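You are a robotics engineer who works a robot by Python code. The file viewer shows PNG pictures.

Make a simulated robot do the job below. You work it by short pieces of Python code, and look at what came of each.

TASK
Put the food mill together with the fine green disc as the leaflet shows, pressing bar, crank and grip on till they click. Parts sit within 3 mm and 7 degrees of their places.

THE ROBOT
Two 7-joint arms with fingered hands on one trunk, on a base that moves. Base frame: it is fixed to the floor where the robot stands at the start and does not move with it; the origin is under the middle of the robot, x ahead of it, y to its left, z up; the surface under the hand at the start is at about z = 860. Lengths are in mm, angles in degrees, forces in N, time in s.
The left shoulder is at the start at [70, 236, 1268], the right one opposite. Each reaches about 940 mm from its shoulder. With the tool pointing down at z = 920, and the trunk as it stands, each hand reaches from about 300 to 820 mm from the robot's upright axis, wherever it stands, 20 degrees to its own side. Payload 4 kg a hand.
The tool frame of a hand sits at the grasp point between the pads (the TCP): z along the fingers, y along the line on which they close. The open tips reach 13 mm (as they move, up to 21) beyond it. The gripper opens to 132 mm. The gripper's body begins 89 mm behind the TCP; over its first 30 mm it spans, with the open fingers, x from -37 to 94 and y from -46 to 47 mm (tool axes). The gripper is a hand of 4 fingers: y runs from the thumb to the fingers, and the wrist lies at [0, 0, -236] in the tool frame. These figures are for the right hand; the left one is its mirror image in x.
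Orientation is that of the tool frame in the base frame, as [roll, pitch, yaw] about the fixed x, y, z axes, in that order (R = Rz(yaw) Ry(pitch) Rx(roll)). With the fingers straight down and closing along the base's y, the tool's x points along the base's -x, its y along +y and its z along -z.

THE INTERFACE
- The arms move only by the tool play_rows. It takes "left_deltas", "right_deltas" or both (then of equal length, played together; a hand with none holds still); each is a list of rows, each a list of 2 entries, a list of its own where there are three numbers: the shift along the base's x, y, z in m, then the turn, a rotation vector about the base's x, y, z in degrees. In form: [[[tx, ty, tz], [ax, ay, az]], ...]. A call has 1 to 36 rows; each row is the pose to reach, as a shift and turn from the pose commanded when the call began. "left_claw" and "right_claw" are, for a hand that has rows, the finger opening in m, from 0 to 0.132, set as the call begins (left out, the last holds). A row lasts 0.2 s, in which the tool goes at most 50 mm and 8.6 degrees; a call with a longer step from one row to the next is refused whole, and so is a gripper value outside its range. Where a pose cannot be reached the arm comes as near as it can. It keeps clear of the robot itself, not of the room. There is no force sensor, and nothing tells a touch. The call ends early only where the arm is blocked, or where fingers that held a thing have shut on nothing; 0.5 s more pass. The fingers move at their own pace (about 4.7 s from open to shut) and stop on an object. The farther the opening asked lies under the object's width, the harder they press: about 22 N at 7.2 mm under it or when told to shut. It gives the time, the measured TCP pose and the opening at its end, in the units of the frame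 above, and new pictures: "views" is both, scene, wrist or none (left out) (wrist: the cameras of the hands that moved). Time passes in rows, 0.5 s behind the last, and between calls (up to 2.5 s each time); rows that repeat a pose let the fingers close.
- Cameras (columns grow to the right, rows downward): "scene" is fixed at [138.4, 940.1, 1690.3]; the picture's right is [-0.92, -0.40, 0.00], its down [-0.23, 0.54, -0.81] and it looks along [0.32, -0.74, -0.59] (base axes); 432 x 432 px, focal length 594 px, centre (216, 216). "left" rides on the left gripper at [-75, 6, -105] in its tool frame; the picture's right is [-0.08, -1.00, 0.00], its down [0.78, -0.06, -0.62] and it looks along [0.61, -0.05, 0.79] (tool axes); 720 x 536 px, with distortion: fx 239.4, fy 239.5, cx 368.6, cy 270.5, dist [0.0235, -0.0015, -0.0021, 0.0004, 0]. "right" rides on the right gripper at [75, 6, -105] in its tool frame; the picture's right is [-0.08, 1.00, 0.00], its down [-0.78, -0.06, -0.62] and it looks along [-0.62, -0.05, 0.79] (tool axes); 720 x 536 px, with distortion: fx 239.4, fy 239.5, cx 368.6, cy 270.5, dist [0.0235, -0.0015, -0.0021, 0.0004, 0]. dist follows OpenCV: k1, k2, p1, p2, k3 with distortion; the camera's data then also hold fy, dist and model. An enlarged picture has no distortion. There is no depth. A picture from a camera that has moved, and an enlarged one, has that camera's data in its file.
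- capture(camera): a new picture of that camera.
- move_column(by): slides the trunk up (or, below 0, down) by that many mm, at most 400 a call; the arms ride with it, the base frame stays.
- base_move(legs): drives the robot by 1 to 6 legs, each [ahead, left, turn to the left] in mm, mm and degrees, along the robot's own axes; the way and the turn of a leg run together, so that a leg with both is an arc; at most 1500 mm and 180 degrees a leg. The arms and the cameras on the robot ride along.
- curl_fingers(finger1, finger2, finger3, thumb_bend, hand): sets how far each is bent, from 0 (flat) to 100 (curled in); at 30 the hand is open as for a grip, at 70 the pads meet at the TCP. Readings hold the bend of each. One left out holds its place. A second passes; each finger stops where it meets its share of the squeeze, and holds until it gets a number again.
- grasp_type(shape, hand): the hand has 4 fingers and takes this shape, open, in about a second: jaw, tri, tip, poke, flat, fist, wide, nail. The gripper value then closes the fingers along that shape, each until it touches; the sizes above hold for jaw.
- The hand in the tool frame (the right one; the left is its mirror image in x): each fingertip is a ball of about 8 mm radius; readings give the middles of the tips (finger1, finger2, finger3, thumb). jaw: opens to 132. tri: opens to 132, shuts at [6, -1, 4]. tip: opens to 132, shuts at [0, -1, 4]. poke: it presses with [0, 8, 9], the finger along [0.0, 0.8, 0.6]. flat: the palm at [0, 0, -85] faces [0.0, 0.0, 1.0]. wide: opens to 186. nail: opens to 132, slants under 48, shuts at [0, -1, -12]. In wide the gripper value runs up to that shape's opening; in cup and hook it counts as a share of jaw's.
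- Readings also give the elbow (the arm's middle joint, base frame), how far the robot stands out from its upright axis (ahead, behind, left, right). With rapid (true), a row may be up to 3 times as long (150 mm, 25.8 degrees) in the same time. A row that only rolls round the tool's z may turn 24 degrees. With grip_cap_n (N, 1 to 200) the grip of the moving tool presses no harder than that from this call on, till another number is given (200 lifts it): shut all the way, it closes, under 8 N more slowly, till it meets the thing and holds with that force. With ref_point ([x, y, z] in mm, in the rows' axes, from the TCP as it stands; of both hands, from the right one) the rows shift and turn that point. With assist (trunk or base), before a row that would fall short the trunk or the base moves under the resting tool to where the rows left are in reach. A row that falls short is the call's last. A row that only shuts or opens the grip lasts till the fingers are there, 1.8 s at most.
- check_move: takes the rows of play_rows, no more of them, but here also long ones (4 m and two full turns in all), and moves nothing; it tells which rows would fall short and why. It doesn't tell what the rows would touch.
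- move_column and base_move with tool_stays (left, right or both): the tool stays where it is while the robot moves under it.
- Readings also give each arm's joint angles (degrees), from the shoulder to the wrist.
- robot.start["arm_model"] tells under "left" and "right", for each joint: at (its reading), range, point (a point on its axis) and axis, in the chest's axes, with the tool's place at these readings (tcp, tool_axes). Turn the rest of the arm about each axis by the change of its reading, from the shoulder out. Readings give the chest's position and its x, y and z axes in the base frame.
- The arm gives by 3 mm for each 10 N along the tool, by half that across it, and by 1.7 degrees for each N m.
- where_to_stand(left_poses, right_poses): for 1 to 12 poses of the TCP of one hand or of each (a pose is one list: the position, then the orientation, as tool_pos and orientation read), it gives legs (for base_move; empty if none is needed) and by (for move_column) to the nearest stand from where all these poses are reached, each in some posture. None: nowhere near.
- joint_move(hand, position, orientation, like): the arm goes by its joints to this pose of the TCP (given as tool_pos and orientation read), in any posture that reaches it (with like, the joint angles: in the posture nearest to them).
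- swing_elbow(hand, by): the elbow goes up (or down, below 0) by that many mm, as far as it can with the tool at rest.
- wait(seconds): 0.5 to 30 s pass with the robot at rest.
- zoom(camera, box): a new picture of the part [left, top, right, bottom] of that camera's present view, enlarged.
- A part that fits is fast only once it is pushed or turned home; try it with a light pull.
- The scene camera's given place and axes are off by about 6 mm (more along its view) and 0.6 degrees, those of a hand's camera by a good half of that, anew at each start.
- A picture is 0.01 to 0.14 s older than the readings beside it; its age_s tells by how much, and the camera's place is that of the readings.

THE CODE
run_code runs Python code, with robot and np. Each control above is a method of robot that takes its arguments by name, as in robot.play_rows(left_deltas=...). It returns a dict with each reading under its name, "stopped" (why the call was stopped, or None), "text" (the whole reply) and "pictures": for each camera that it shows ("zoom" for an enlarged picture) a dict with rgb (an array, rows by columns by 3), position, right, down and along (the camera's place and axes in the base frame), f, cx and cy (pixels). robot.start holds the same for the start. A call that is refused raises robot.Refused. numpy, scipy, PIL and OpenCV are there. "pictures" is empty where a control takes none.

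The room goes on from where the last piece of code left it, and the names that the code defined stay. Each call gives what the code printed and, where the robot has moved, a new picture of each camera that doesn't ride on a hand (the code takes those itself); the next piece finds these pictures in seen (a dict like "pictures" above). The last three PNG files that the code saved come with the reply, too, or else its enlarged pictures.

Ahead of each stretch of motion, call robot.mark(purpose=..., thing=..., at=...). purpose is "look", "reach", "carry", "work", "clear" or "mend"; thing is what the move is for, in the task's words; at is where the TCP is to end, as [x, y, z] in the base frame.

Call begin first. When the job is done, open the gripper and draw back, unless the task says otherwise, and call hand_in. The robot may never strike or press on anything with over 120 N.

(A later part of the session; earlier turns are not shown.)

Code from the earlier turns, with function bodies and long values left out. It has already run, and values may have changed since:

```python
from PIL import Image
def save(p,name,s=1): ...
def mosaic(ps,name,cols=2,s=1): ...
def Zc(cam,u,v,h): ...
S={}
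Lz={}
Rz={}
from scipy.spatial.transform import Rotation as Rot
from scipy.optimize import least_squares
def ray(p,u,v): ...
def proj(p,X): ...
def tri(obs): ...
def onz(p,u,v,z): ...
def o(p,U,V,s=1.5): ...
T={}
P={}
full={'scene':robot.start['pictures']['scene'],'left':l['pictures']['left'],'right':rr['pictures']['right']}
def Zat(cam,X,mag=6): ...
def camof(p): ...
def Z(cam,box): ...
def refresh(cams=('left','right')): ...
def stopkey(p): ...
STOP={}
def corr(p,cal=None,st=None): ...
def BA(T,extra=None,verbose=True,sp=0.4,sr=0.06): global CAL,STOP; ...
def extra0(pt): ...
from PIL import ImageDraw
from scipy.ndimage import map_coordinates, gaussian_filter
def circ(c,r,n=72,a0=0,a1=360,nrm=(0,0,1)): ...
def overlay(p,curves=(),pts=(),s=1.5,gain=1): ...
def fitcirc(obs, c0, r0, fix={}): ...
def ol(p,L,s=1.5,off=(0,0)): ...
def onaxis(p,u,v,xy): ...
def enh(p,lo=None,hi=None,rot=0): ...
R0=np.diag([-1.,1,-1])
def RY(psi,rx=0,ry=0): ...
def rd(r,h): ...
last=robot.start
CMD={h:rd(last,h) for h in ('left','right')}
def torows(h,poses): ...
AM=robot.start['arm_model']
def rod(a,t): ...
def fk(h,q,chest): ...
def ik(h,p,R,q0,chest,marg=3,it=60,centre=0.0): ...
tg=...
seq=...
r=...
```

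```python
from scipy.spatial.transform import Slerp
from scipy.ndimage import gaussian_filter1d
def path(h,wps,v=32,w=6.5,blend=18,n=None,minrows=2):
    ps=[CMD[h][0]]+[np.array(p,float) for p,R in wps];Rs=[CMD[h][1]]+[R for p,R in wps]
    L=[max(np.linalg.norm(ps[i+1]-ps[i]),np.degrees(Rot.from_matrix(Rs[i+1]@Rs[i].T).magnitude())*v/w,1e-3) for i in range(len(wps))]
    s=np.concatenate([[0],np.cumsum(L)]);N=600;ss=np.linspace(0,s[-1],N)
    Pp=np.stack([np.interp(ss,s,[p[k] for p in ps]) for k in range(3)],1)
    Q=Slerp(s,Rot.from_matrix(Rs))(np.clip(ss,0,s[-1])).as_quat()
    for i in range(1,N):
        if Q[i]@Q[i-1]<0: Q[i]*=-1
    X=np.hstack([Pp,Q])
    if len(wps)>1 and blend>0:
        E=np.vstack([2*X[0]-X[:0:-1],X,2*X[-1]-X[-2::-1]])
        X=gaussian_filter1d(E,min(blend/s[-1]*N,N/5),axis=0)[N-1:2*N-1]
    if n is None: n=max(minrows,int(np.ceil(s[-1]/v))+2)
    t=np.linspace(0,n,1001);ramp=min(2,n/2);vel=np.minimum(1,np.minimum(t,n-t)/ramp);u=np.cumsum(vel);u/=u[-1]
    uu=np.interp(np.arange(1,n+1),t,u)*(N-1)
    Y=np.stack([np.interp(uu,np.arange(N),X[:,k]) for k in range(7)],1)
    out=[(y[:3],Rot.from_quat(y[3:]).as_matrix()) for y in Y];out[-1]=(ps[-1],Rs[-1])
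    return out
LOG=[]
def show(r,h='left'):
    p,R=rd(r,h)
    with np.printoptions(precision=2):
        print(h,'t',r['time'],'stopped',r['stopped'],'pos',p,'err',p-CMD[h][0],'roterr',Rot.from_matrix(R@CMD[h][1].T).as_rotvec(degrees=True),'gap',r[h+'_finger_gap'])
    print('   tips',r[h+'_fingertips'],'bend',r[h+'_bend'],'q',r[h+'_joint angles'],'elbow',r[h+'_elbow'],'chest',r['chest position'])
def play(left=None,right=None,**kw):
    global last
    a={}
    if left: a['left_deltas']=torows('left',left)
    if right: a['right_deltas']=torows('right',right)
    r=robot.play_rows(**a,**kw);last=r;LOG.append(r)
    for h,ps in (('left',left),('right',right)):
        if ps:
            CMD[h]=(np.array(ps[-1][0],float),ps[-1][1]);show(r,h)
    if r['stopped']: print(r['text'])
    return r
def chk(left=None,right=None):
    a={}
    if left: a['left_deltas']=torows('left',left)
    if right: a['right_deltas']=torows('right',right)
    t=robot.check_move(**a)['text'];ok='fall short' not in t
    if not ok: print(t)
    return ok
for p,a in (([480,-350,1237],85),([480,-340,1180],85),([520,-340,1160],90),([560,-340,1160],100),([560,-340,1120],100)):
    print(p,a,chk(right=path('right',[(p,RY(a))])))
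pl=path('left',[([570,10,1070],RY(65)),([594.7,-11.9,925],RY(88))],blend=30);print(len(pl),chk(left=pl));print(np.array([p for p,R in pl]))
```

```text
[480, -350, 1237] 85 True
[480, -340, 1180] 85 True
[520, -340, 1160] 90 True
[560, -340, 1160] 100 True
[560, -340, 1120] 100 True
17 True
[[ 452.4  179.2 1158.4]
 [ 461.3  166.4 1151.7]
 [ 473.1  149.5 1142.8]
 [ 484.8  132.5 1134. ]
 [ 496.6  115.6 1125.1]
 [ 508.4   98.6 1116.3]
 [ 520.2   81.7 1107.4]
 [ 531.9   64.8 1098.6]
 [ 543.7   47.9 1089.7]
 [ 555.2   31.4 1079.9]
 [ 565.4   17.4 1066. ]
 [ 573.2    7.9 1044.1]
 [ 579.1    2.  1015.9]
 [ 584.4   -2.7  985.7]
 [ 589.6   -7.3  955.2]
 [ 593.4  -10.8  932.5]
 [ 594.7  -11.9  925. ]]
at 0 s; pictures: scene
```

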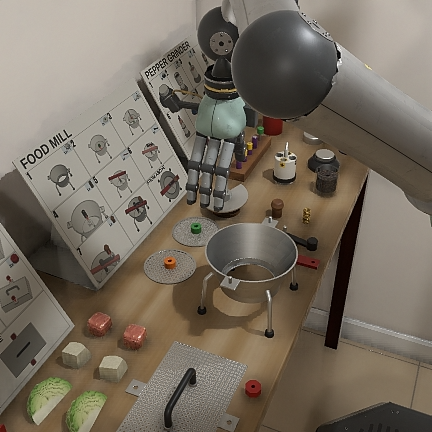

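```python
pr=path('right',[([530,-335,1150],RY(97,rx=10))],n=len(pl))
assert chk(left=pl,right=pr)
robot.mark(purpose='reach',thing='fine green disc',at=[594.7,-11.9,882])
r=play(left=pl,right=pr,left_claw=0.048)
refresh()
save(full['left'],'a.png',1.5);save(full['right'],'b.png',1.5)
B={}
B['S']=Zat('scene',[595,-12,905],5);B['R']=Zat('right',[595,-12,905],6);B['L']=Zat('left',[595,-12,900],3);B['Lh']=Zat('left',P['green'],6)
mosaic([overlay(B[k],[circ(P['green'],12)],[CMD['left'][0]+CMD['left'][1]@np.array(t) for t in last['left_fingertips']],s=1.25 if k=='S' else 1) for k in B],'c.png')
```

```text
left t 4.7 stopped None pos [593.2 -12.4 924.6] err [-1.5 -0.5 -0.4] roterr [0.2  0.09 0.1 ] gap 49.1
   tips [[-22.9, 32.4, 5.5], [-0.4, 32.2, 5.2], [23.0, 32.3, 4.5], [0.0, -34.6, 3.0]] bend [55.0, 55.0, 55.0, 55.0] q [101.7, -1.1, -117.7, 68.2, -68.0, 20.9, -21.4] elbow [412.5, 201.3, 1323.6] chest [4.7, -1.9, 1267.3]
right t 4.7 stopped None pos [ 530.1 -334.4 1148. ] err [ 0.1  0.6 -2. ] roterr [ 0.38 -0.02 -0.02] gap 131.8
   tips [[23.3, 74.1, 5.1], [0.1, 74.1, 5.5], [-23.1, 73.5, 5.2], [0.0, -75.5, 3.5]] bend [30.0, 30.0, 30.0, 30.0] q [-29.4, 139.0, 28.8, 97.7, -62.3, 46.7, -51.3] elbow [225.6, -451.1, 1491.1] chest [4.7, -1.9, 1267.3]
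at 5 s; pictures: scene, a.png, b.png, c.png
```

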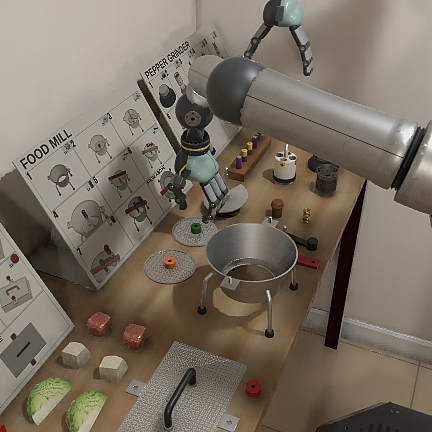

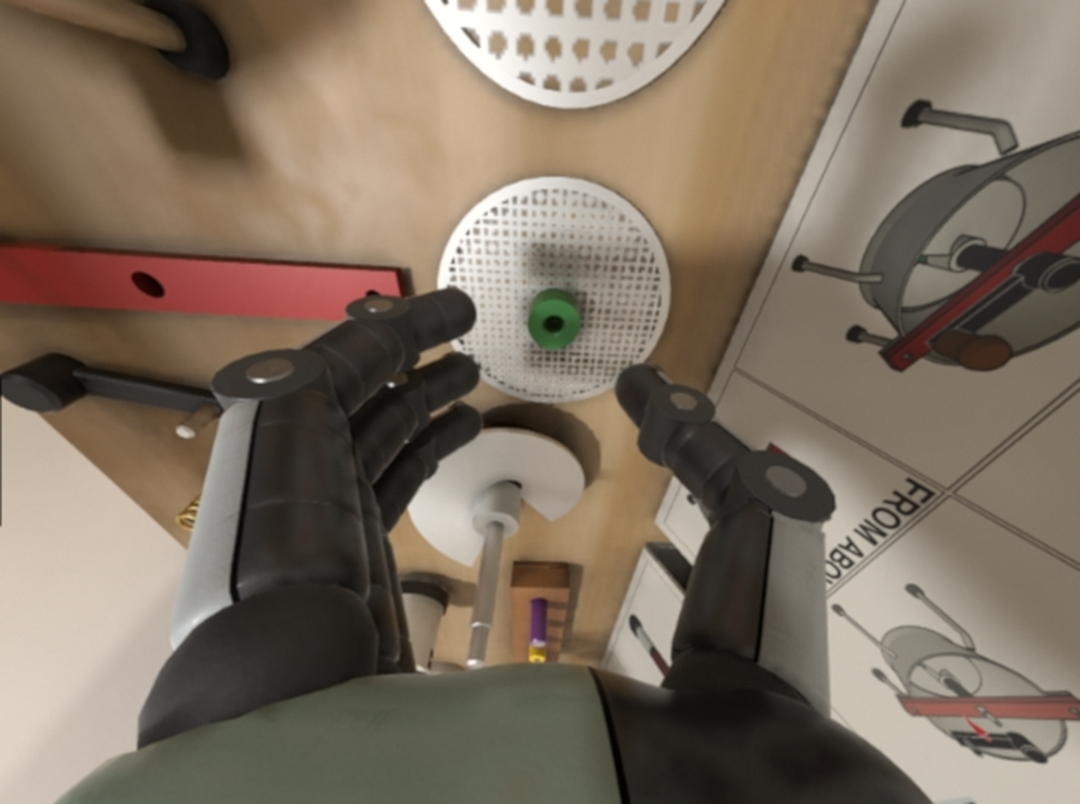

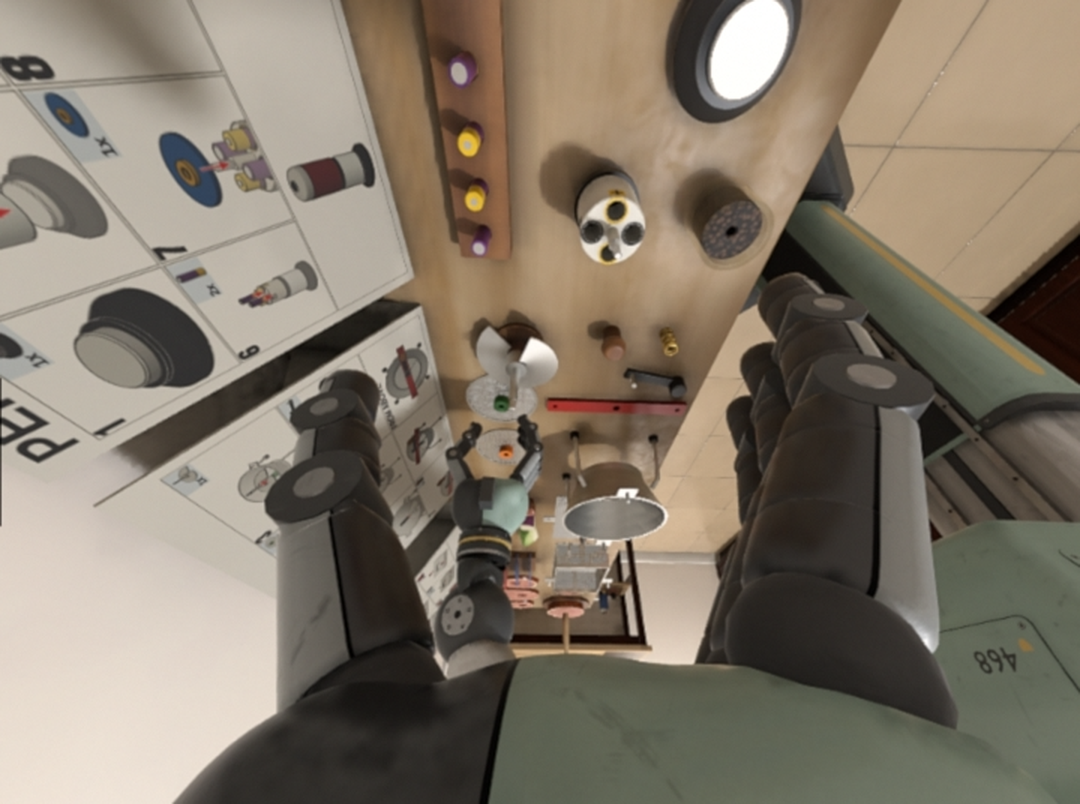

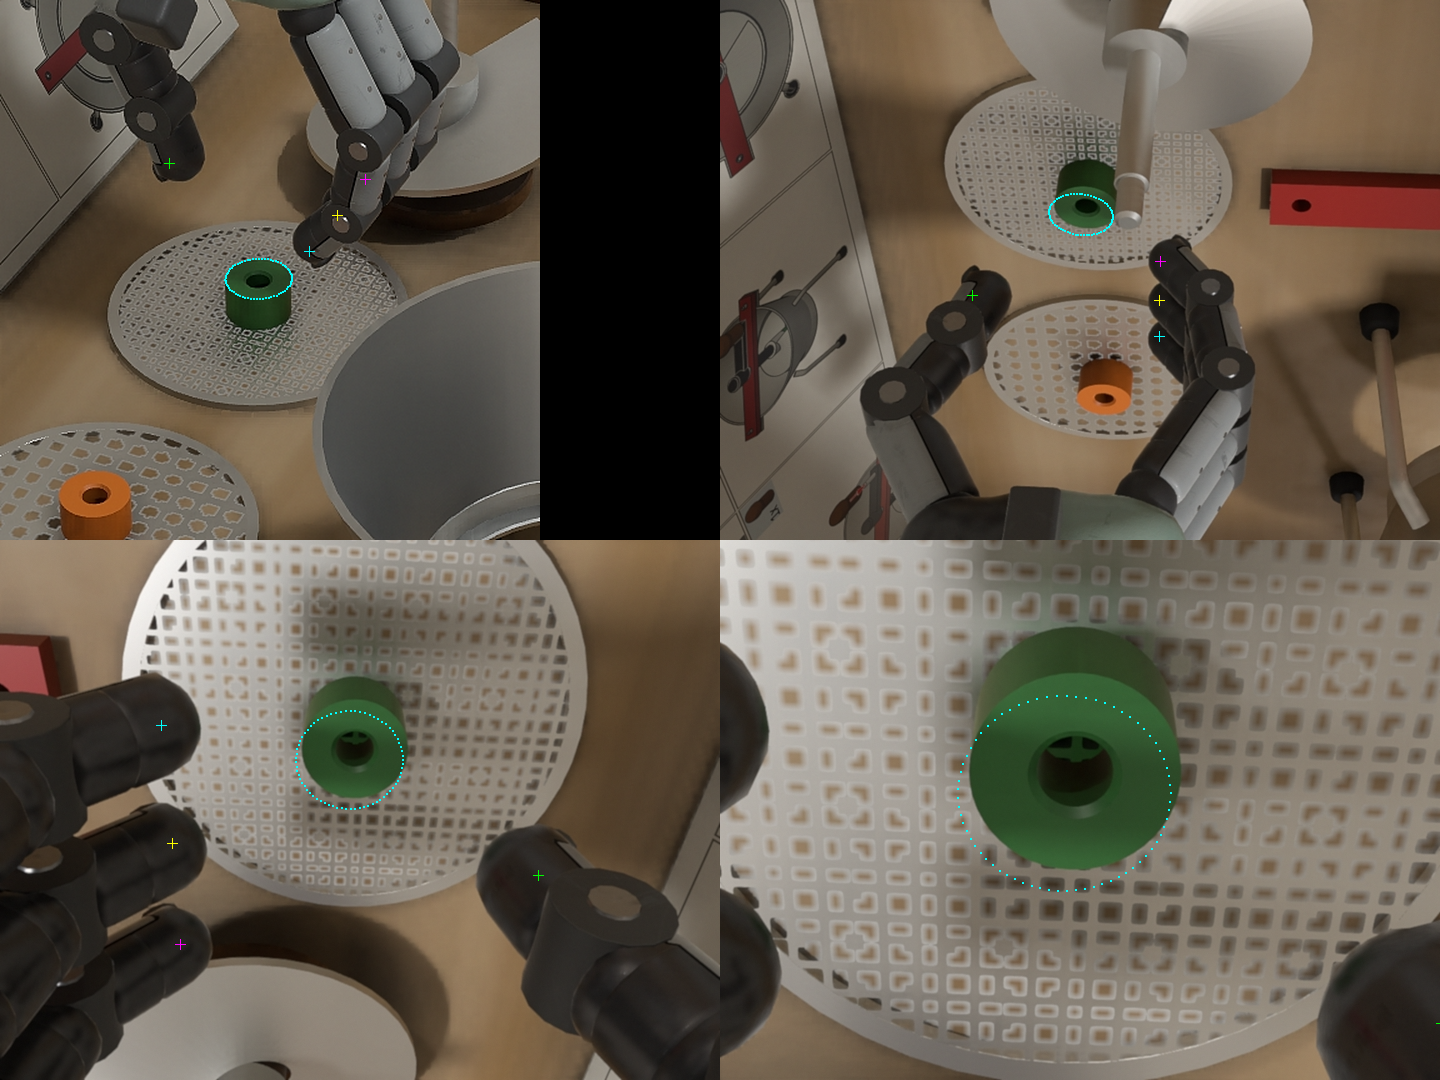

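```python
def grads(p,sig=1.0):
    if ('g',sig) not in p:
        a=np.asarray(p['rgb']).astype(float);a=np.sqrt(a+8)*16
        p[('g',sig)]=(gaussian_filter(a,(sig,sig,0),order=(0,1,0)),gaussian_filter(a,(sig,sig,0),order=(1,0,0)))
    return p[('g',sig)]
def escore(p,uv,nr,sig=1.0):
    gx,gy=grads(p,sig);co=[uv[...,1]-.5,uv[...,0]-.5];s=0
    for c in range(3):
        s=s+(map_coordinates(gx[...,c],co,order=1)*nr[...,0]+map_coordinates(gy[...,c],co,order=1)*nr[...,1])**2
    return (s**.25).mean(-1)
def snap(p,X,r,rng=25,init=None,rs=(1,),nrm=(0,0,1),a0=0,a1=360):
    q=corr(p);c=proj(q,X);best=None
    for k in rs:
        uv=proj(q,circ(X,r*k,90,a0,a1,nrm));t=np.gradient(uv,axis=0);nr=np.stack([t[:,1],-t[:,0]],1);nr/=np.linalg.norm(nr,axis=1)[:,None]
        d0=np.zeros(2) if init is None else np.array(init)-c
        for g in (np.arange(-rng,rng+1,1.),np.arange(-1,1.01,.1)):
            D=np.stack(np.meshgrid(g,g),-1).reshape(-1,2)+d0
            sc=escore(p,uv[None]+D[:,None],nr[None]);d0=D[sc.argmax()]
        if best is None or sc.max()>best[0]: best=(sc.max(),c+d0,uv+d0,r*k)
    return best
def crop(p,c,uv=None,half=None,size=280,label='',gain=1.4):
    if half is None: half=max(22,np.abs(uv-c).max()*1.7)
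    im=Image.fromarray(np.clip(255*(np.asarray(p['rgb'])/255.)**(1/gain),0,255).astype('uint8')).transform((size,size),Image.EXTENT,(c[0]-half,c[1]-half,c[0]+half,c[1]+half),Image.BICUBIC)
    d=ImageDraw.Draw(im)
    if uv is not None:
        for a in ((uv-c)/half*size/2+size/2)[::3]: d.rectangle([a[0]-.5,a[1]-.5,a[0]+.5,a[1]+.5],fill='cyan')
    d.text((3,3),label,fill='yellow');return {'rgb':np.array(im)}
RAD={'green':12,'orange':12,'barMid':5.5,'barFar':3.4,'barNear':3.4,'crankpin':2.8,'crankhub':10,'pinR':1.9,'pinL':1.9,'shafttop':2.8,'collar':12.8}
P['shafttop']=np.array([567.2,-118.9,979.9]);T['shafttop']=[o(Rz['blade'],427,529)]
def survey(lst,name='a.png',rng=22,rs=(.9,.95,1,1.05,1.1)):
    out=[];cr=[]
    for cam,n in lst:
        p=Zat(cam,P[n],6);b=snap(p,P[n],RAD[n],rng,rs=rs);out.append((n,(p,b[1][0],b[1][1])))
        cr.append(crop(p,b[1],b[2],label=f'{len(out)-1} {cam} {n} r={b[3]:.2f} d={(b[1]-proj(corr(p),P[n])).round(1)}'))
    mosaic(cr,name,5);return out
sv=survey([('left',n) for n in ('green','barMid','crankpin','collar')]+[('right',n) for n in RAD]+[('scene',n) for n in ('green','orange','barNear','crankpin','crankhub','pinR','pinL','shafttop')],rng=28)
B['Lt']=Z('left',[275,180,455,315]);B['Ls']=Zat('left',[567,-119,935],3)
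mosaic([overlay(B['Lt'],s=1.5,gain=1.8)],'b.png',1);save(B['Ls'],'c.png',1.5)
```

```text
at 5 s; pictures: a.png, b.png, c.png
```

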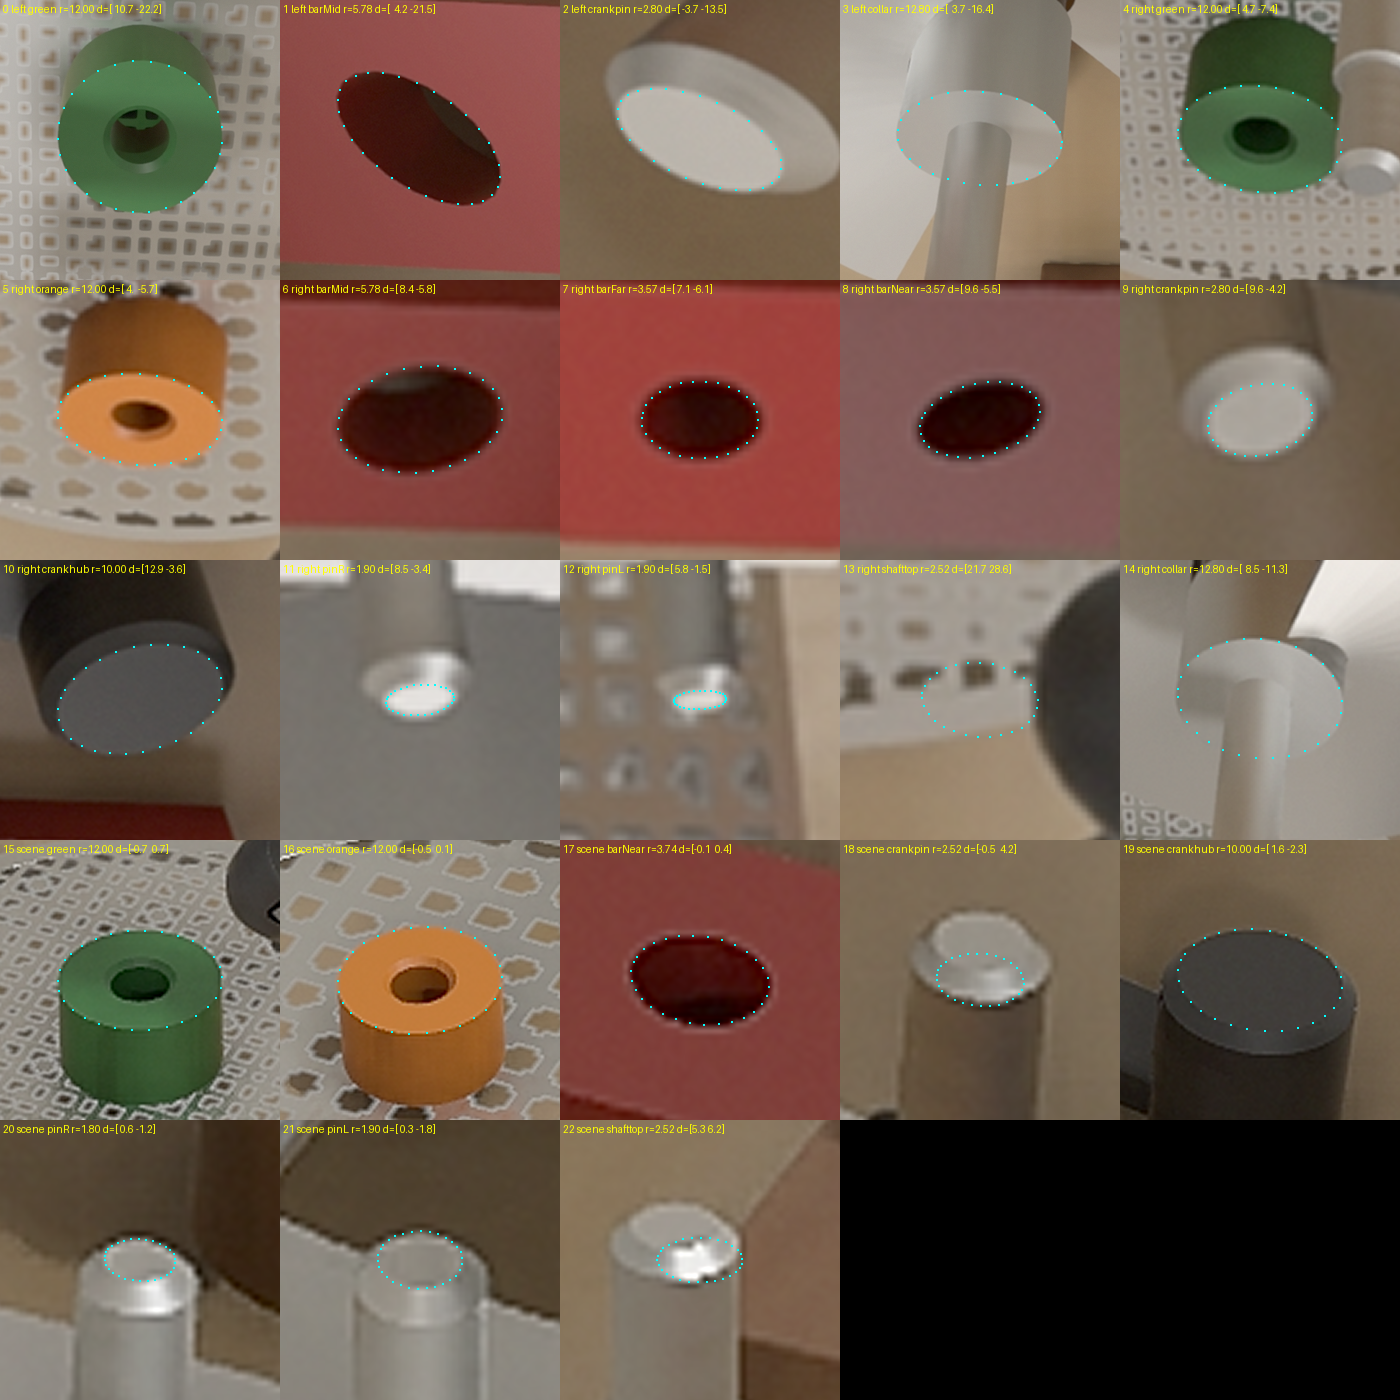

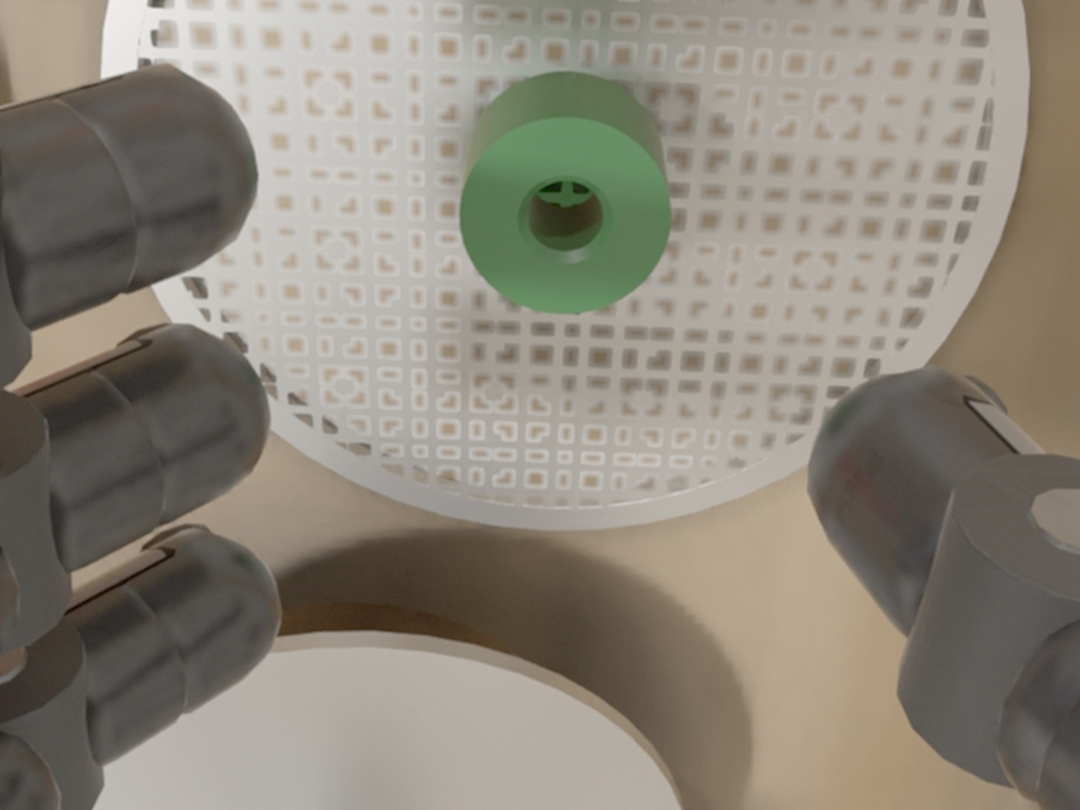

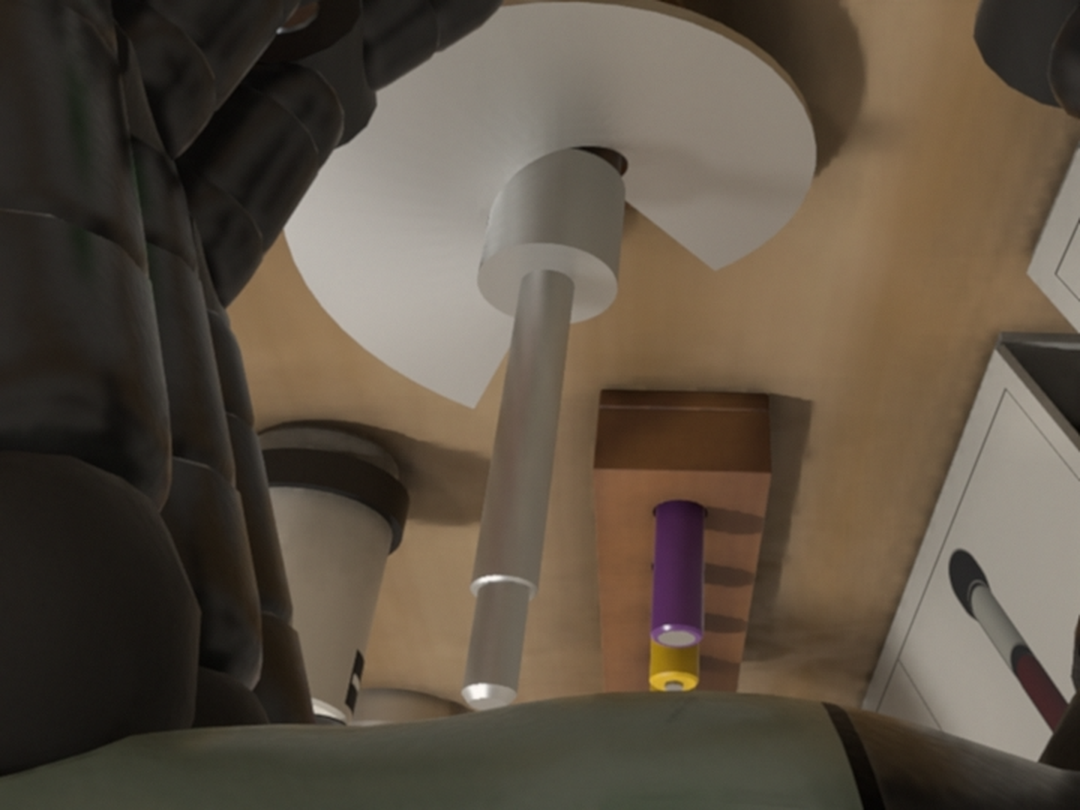

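```python
def addobs(sv,skip=()):
    for i,(n,ob) in enumerate(sv):
        if i in skip: continue
        T.setdefault(n,[]);T[n]=[a for a in T[n] if stopkey(a[0])!=stopkey(ob[0])]+[ob]
addobs(sv,(13,18,22))
p,u,v=sv[22][1];T['shafttop']+=[(p,u+(677-700)*44/280,v+(1228-1260)*44/280),o(B['Ls'],488,703),o(B['R'],1128-720,221,1)]
T['bladecorner'].append(o(B['Ls'],474,408))
T['bladelow']=[o(Lz['blade'],905,88),o(Rz['blade'],116,531),o(B['Ls'],716,270)]
def extra1(pt): return extra0(pt)+list((pt['collar']-pt['shafttop'])[:2]/0.2)
BA(T,extra1,sp=0.5,sr=0.1)
with np.printoptions(precision=2):
    for k,v in STOP.items(): print(k,v)
    for h in ('left','right'):
        p,R=rd(last,h);q=full[h];print(h,R.T@(q['position']-p))
with np.printoptions(precision=4):
    p,R=rd(last,'left');q=full['left'];print(R.T@q['right'],R.T@q['down'],R.T@q['along'])
tips=[p+R@np.array(t) for t in last['left_fingertips']]
def ballc(pic,X,r): return circ(X,r,nrm=X-corr(pic)['position'])
mosaic([overlay(B['Lt'],[ballc(B['Lt'],t,8) for t in tips],gain=1.8,s=1.5)],'a.png',1)
mosaic([overlay(B['R'],[ballc(B['R'],t,8) for t in tips],gain=1.8,s=2)],'b.png',1)
```

```text
scene [ 4.45 10.9  -8.27 -0.35  0.04 -0.06] +- [2.35 2.74 2.99 0.1  0.1  0.1 ]
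left [-0.28  0.34  2.94 -0.21  0.29 -0.02] +- [0.65 1.45 1.8  0.11 0.12 0.11]
right [-2.21  1.54  0.52  0.01  0.27  0.08] +- [0.91 1.61 1.83 0.09 0.12 0.11]
barFar [512.4  -6.9 867.5] +- [0.6 0.6 2.2] [0.5, 0.3, 0.3]
barMid [416.   -7.1 867.5] +- [0.7 0.6 2.2] [0.1, 0.4, 0.2, 0.1]
barNear [319.6  -7.3 867.5] +- [0.8 0.8 2.2] [0.8, 0.3, 0.3]
crankpin [406.2 -77.3 887.5] +- [0.7 0.7 2.2] [0.8, 1.5, 1.7, 0.7, 0.6]
crankhub [338.  -61.8 881.2] +- [0.8 0.8 2.3] [2.6, 1.1, 1.3]
spring [ 376.9 -147.9  894.2] +- [0.7 0.8 2.3] [0.6, 0.3, 0.7]
grip [ 447.4 -144.7  897.9] +- [0.7 0.7 2.3] [2.2, 1.2, 1.7]
green [594.5 -12.1 876.6] +- [0.6 0.6 2.3] [0.6, 2.2, 1.1, 1.0, 0.3]
pinR [404.   47.7 998.9] +- [0.6 0.6 2.2] [0.3, 0.4, 0.5, 0.5]
pinL [409.3 240.5 998.9] +- [0.7 0.8 2.2] [0.2, 0.4, 0.3]
collar [ 567.  -120.2  909.9] +- [0.6 0.6 2.2] [1.5, 0.8, 0.7, 0.4]
bladecorner [ 548.5 -169.   908.3] +- [0.6 0.7 2.3] [0.4, 0.1, 0.6, 0.3]
orange [594.3 118.6 876.6] +- [0.7 0.7 2.3] [0.5, 0.7, 0.2]
barc1 [524.3 -18.9 867.5] +- [0.6 0.6 2.2] [0.1, 0.2]
barc2 [524.3   5.  867.5] +- [0.6 0.6 2.2] [0.4, 0.7]
shafttop [ 566.9 -120.2  976.1] +- [0.5 0.6 2.2] [1.1, 0.5, 1.0, 1.0]
bladelow [ 600.2 -160.3  878.5] +- [0.6 0.7 2.3] [0.4, 0.4, 0.4]
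cost 27.332129380687988
('left', np.float64(523.0), np.float64(188.5), np.float64(1264.6)) [ 0.06  0.   -0.41 -0.06  0.01  0.03]
('right', np.float64(421.1), np.float64(-258.0), np.float64(1340.1)) [ 0.01 -0.09 -0.21  0.    0.02  0.08]
('left', np.float64(590.5), np.float64(62.5), np.float64(1030.6)) [-0.07  0.01  0.46  0.03  0.02 -0.03]
('right', np.float64(532.3), np.float64(-428.2), np.float64(1238.0)) [-0.09  0.15  0.21 -0.    0.01 -0.07]
left [ -75.14    5.37 -105.73]
right [  75.76    7.02 -105.43]
[-0.0779 -0.997  -0.0008] [ 0.7843 -0.0607 -0.6171] [ 0.6153 -0.0486  0.7869]
at 5 s; pictures: a.png, b.png
```

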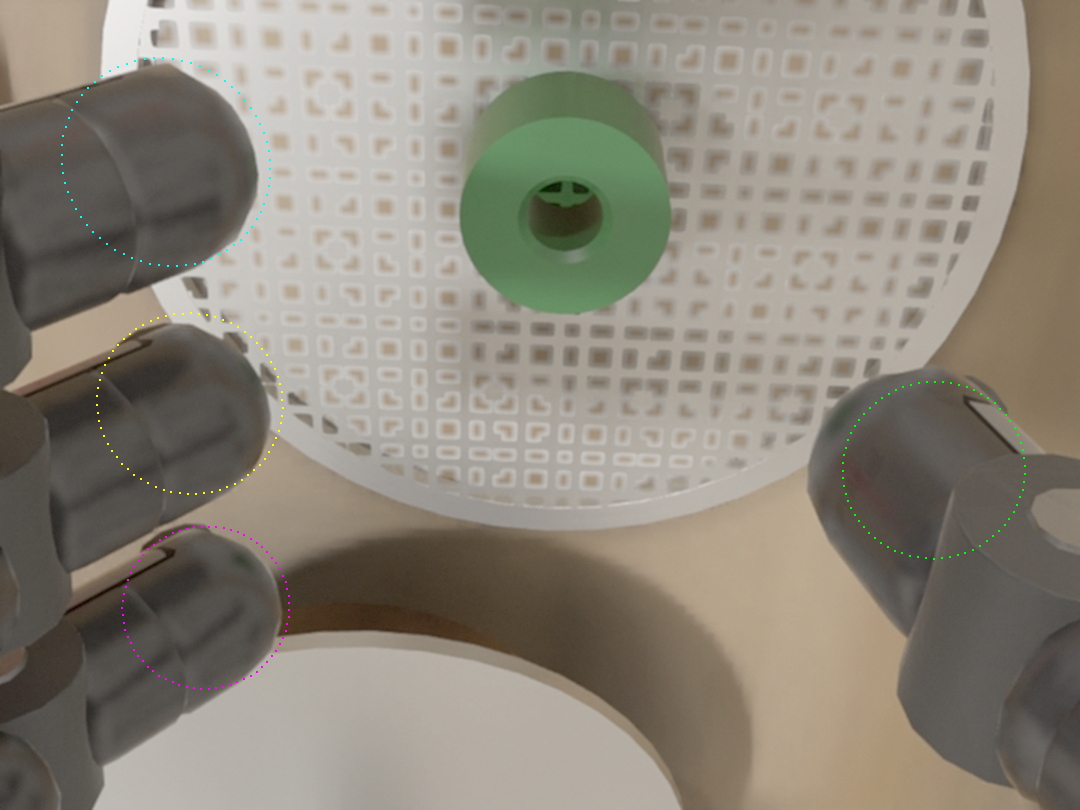

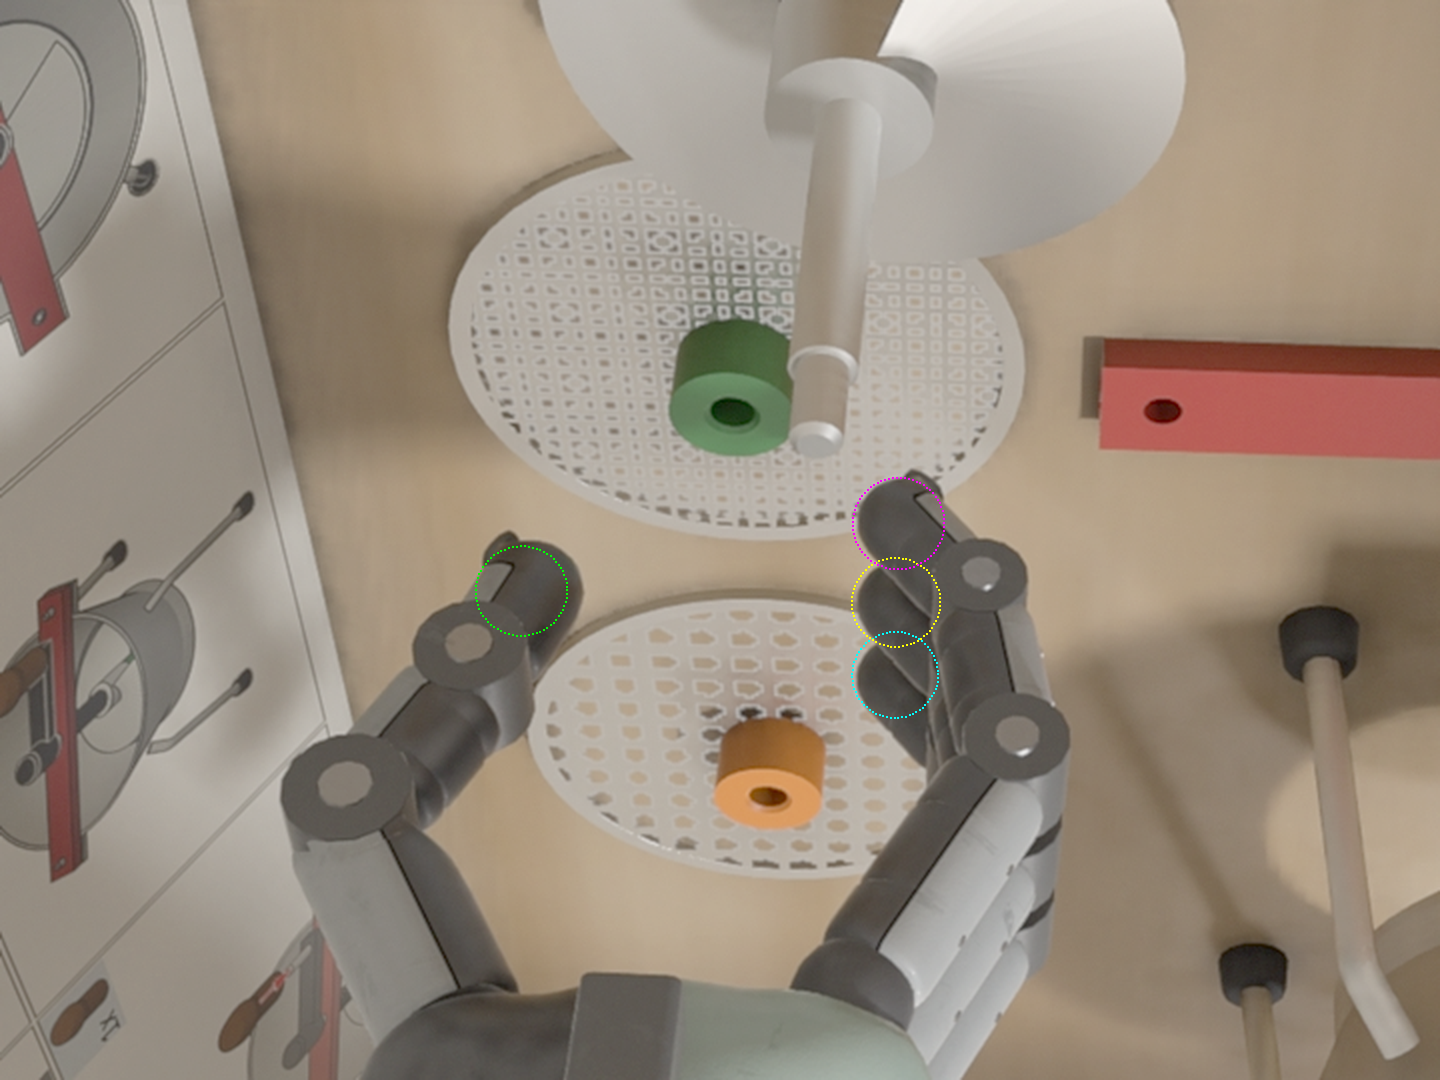

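```python
CAMT=np.array([-75.,6,-105])
CAMR=np.stack([[-0.0785,-0.9969,0.0],[0.7846,-0.0618,-0.617],[0.6151,-0.0484,0.787]],1);CAMR=Rot.from_matrix(CAMR).as_matrix()
def toolest(p=None):
    p=full['left'] if p is None else p
    R=Rot.from_matrix(np.stack([p['right'],p['down'],p['along']],1)).as_matrix()@CAMR.T
    return p['position']-R@CAMT,R
def look():
    refresh();p,R=toolest()
    with np.printoptions(precision=2): print('cam-tool',p,'err',p-CMD['left'][0],Rot.from_matrix(R@CMD['left'][1].T).as_rotvec(degrees=True),'rightcam',full['right']['position'])
CMD['left']=(CMD['left'][0]+[-1.1,-.8,0],Rot.from_rotvec(np.radians([.18,.05,.05])).as_matrix()@CMD['left'][1])
def hold(n=1,h='left'): return [CMD[h]]*n
r=play(left=path('left',[([594.5,-12.1,876.5],RY(88))],v=16))
r=play(left=hold(1),left_claw=0.016)
look()
def views(X,name='a.png',curves=(),pts=(),magL=3,gain=1.4):
    V={'S':Zat('scene',X,6),'R':Zat('right',X,6),'L':Zat('left',X,magL)}
    mosaic([overlay(V[k],curves,pts,s=1.25 if k=='S' else 1,gain=gain) for k in V]+[overlay(full['left'],s=1)],name);return V
V=views(P['green'],curves=[circ(P['green'],12)])
```

```text
left t 6.3 stopped None pos [593.5 -11.5 877.2] err [-1.   0.6  0.7] roterr [0.21 0.19 0.1 ] gap 49.2
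   tips [[-22.9, 32.4, 5.5], [-0.4, 32.2, 5.2], [23.0, 32.3, 4.5], [0.0, -34.6, 3.0]] bend [56.0, 56.0, 56.0, 55.0] q [96.7, -2.4, -119.9, 64.8, -65.0, 18.5, -22.4] elbow [414.3, 196.6, 1292.9] chest [4.4, -1.9, 1267.3]
left t 7.6 stopped None pos [593.5 -11.5 877.1] err [-1.   0.6  0.6] roterr [0.21 0.29 0.1 ] gap 19.8
   tips [[-23.1, 7.9, 0.9], [-0.1, 20.7, 4.8], [23.2, 7.4, 1.0], [0.6, -14.4, 1.7]] bend [71.0, 62.0, 71.0, 65.0] q [96.7, -2.4, -119.9, 64.7, -65.0, 18.6, -22.5] elbow [414.3, 196.6, 1292.9] chest [4.7, -1.9, 1267.3]
cam-tool [593.56 -11.83 876.05] err [-0.94  0.27 -0.45] [ 0.18  0.22 -0.  ] rightcam [ 532.4 -428.2 1237.9]
at 8 s; pictures: scene, a.png
```

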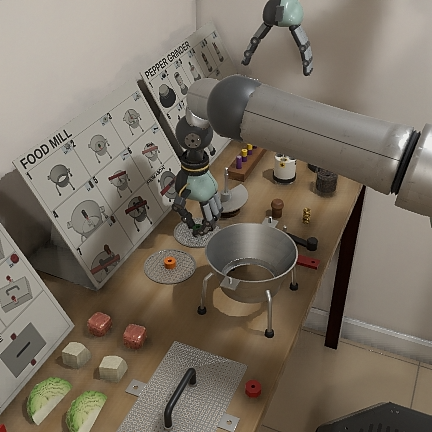

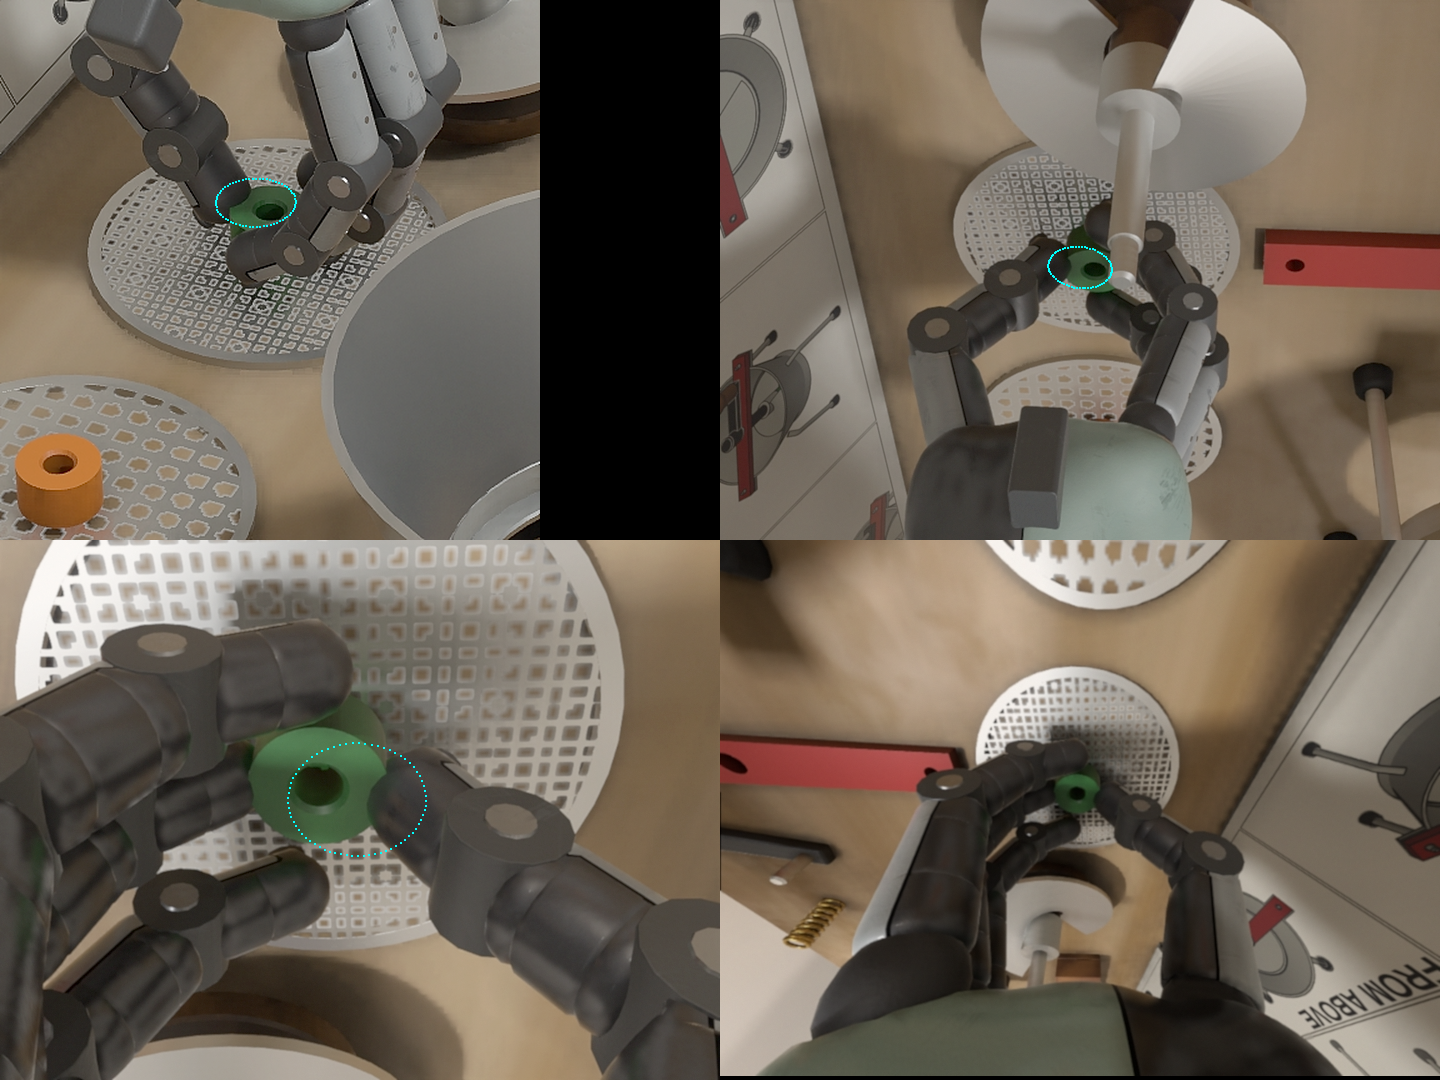

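```python
def edgefind(p,uv,nr,rng,sig=1.0):
    gx,gy=grads(p,sig);t=np.arange(-rng,rng+.01,.25)
    Q=uv[:,None,:]+t[None,:,None]*nr[:,None,:];co=[Q[...,1]-.5,Q[...,0]-.5];s=0;s2=0
    for c in range(3):
        a=map_coordinates(gx[...,c],co,order=1);b=map_coordinates(gy[...,c],co,order=1)
        s=s+(a*nr[:,None,0]+b*nr[:,None,1])**2;s2=s2+(a*nr[:,None,1]-b*nr[:,None,0])**2
    m=np.sqrt(s)-2*np.sqrt(s2);k=(m*np.exp(-.5*(t/rng)**2)).argmax(1);i=np.arange(len(uv))
    H,W=p['rgb'].shape[:2]
    ok=(m[i,k]>1.0)&(k>0)&(k<len(t)-1)&(uv[:,0]>3)&(uv[:,0]<W-3)&(uv[:,1]>3)&(uv[:,1]<H-3)
    return Q[i,k],ok
def curvepts(feat,c,R,cam):
    # returns local points and tangents
    lc=R.T@(cam-c);k=feat[0]
    if k in('circ','near','far'):
        ctr=np.array(feat[1],float);az=np.degrees(np.arctan2(*(lc-ctr)[1::-1]));hw=feat[3] if len(feat)>3 else 80
        a0,a1={'circ':(0,354),'near':(az-hw,az+hw),'far':(az+180-hw,az+180+hw)}[k]
        X=circ(ctr,feat[2],60 if k=='circ' else 30,a0,a1);return X,np.cross([0,0,1],X-ctr)/feat[2]
    if k=='cyl':
        xy,r,z0,z1=feat[1:];d=lc[:2]-xy;L=np.linalg.norm(d);az=np.arctan2(d[1],d[0]);b=np.arccos(r/L)
        X=np.array([[xy[0]+r*np.cos(az+s*b),xy[1]+r*np.sin(az+s*b),z] for s in(-1,1) for z in np.linspace(z0,z1,15)]);return X,np.tile([0,0,1.],(30,1))
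    if k=='line':
        a,b=np.array(feat[1],float),np.array(feat[2],float);n=feat[3] if len(feat)>3 else 30;return np.linspace(a,b,n),np.tile((b-a)/np.linalg.norm(b-a),(n,1))
def fitpose(items,c,R=np.eye(3),sig=(5,5,5,5,5,.01),rngs=(12,8,5,3,2),name=None,s=1):
    c=np.array(c,float);x=np.zeros(6)
    pose=lambda x:(c+x[:3],Rot.from_rotvec(np.radians(x[3:])).as_matrix()@R)
    for rng in rngs:
        cc,RR=pose(x);M=[]
        for p,feats in items:
            q=corr(p);XT=[curvepts(f,cc,RR,q['position']) for f in feats];X=np.vstack([a for a,b in XT]);Tn=np.vstack([b for a,b in XT])
            uv=proj(q,cc+X@RR.T);t=proj(q,cc+(X+.1*Tn)@RR.T)-uv;nr=np.stack([t[:,1],-t[:,0]],1);nr/=np.linalg.norm(nr,axis=1)[:,None]
            e,ok=edgefind(p,uv,nr,rng*(1 if p['cam']=='left' else .7));M.append((p,q,X[ok],e[ok],nr[ok],X))
        def f(x):
            cc,RR=pose(x);return np.concatenate([((proj(q,cc+X@RR.T)-e)*nr).sum(1)/2 for p,q,X,e,nr,_ in M]+[np.repeat(x/np.array(sig)/10,100)])
        res=least_squares(f,x,loss='cauchy',f_scale=max(.3,rng/8));x=res.x
    cc,RR=pose(x)
    with np.printoptions(precision=2):
        print('fit',cc,'axis tilt(deg x,y)',np.degrees(RR[:2,2]),'yaw',round(np.degrees(np.arctan2(RR[1,0],RR[0,0])),2),'inl',[(p['cam'],int((np.abs(((proj(q,cc+X@RR.T)-e)*nr).sum(1))<1).sum()),len(XA)) for p,q,X,e,nr,XA in M])
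    if name: mosaic([overlay(p,[cc+XA@RR.T],s=s*(1.25 if p['cam']=='scene' else 1),gain=1.4) for p,q,X,e,nr,XA in M],name,2 if len(M)>1 else 1)
    return cc,RR
def intool(c,R=np.eye(3)):
    p,Rt=toolest();return Rt.T@(c-p),Rt.T@R
DISC=[('circ',(0,0,0),12),('circ',(0,0,-14),55)]
Lw=Zat('left',P['green']-[0,0,14],2.3)
dc,dR=fitpose([(Lw,DISC),(V['S'],DISC),(V['R'],DISC)],P['green']+[-5,2,0],name='a.png')
print(intool(dc,dR)[0])
C=(P['pinL']+P['pinR'])/2
BOWL=[('circ',(0,0,0),86),('circ',(0,0,-76),49.2)]
print('rim outer',fitcirc(ol(Lz['bowl'],[(550,84),(205,400),(862,380),(510,727)])+ol(S['bowl'],[(69,205),(499,225),(295,83),(290,357)]),C,80))
print('ledge inner',fitcirc(ol(Lz['bowl'],[(515,198),(351,370),(661,340),(500,510)])+ol(S['bowl'],[(275,273)]),C-[0,0,80],50))
print('cone bottom',fitcirc(ol(Lz['bowl'],[(515,178),(326,370),(690,350),(500,544)])+ol(S['bowl'],[(280,244)]),C-[0,0,80],50));print(C)
```

```text
fit [587.85  -9.34 876.87] axis tilt(deg x,y) [-0.08  0.19] yaw 0.0 inl [('left', 81, 120), ('scene', 36, 120), ('right', 22, 120)]
[-2.3  5.8 -0.8]
rim outer (array([406.7, 143.7, 984.6,  86.2]), array([ 0.4, -0.3,  0.1,  0.7,  0. , -0.5, -0.4, -0. ]))
ledge inner (array([407.1, 143.7, 909. ,  49.3]), array([-0.2,  0.2,  0.2, -0.1, -0. ]))
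cone bottom (array([406.8, 144. , 919.6,  56.5]), array([-0.,  0.,  0., -0., -0.]))
[406.7 144.1 998.9]
at 8 s; pictures: a.png
```

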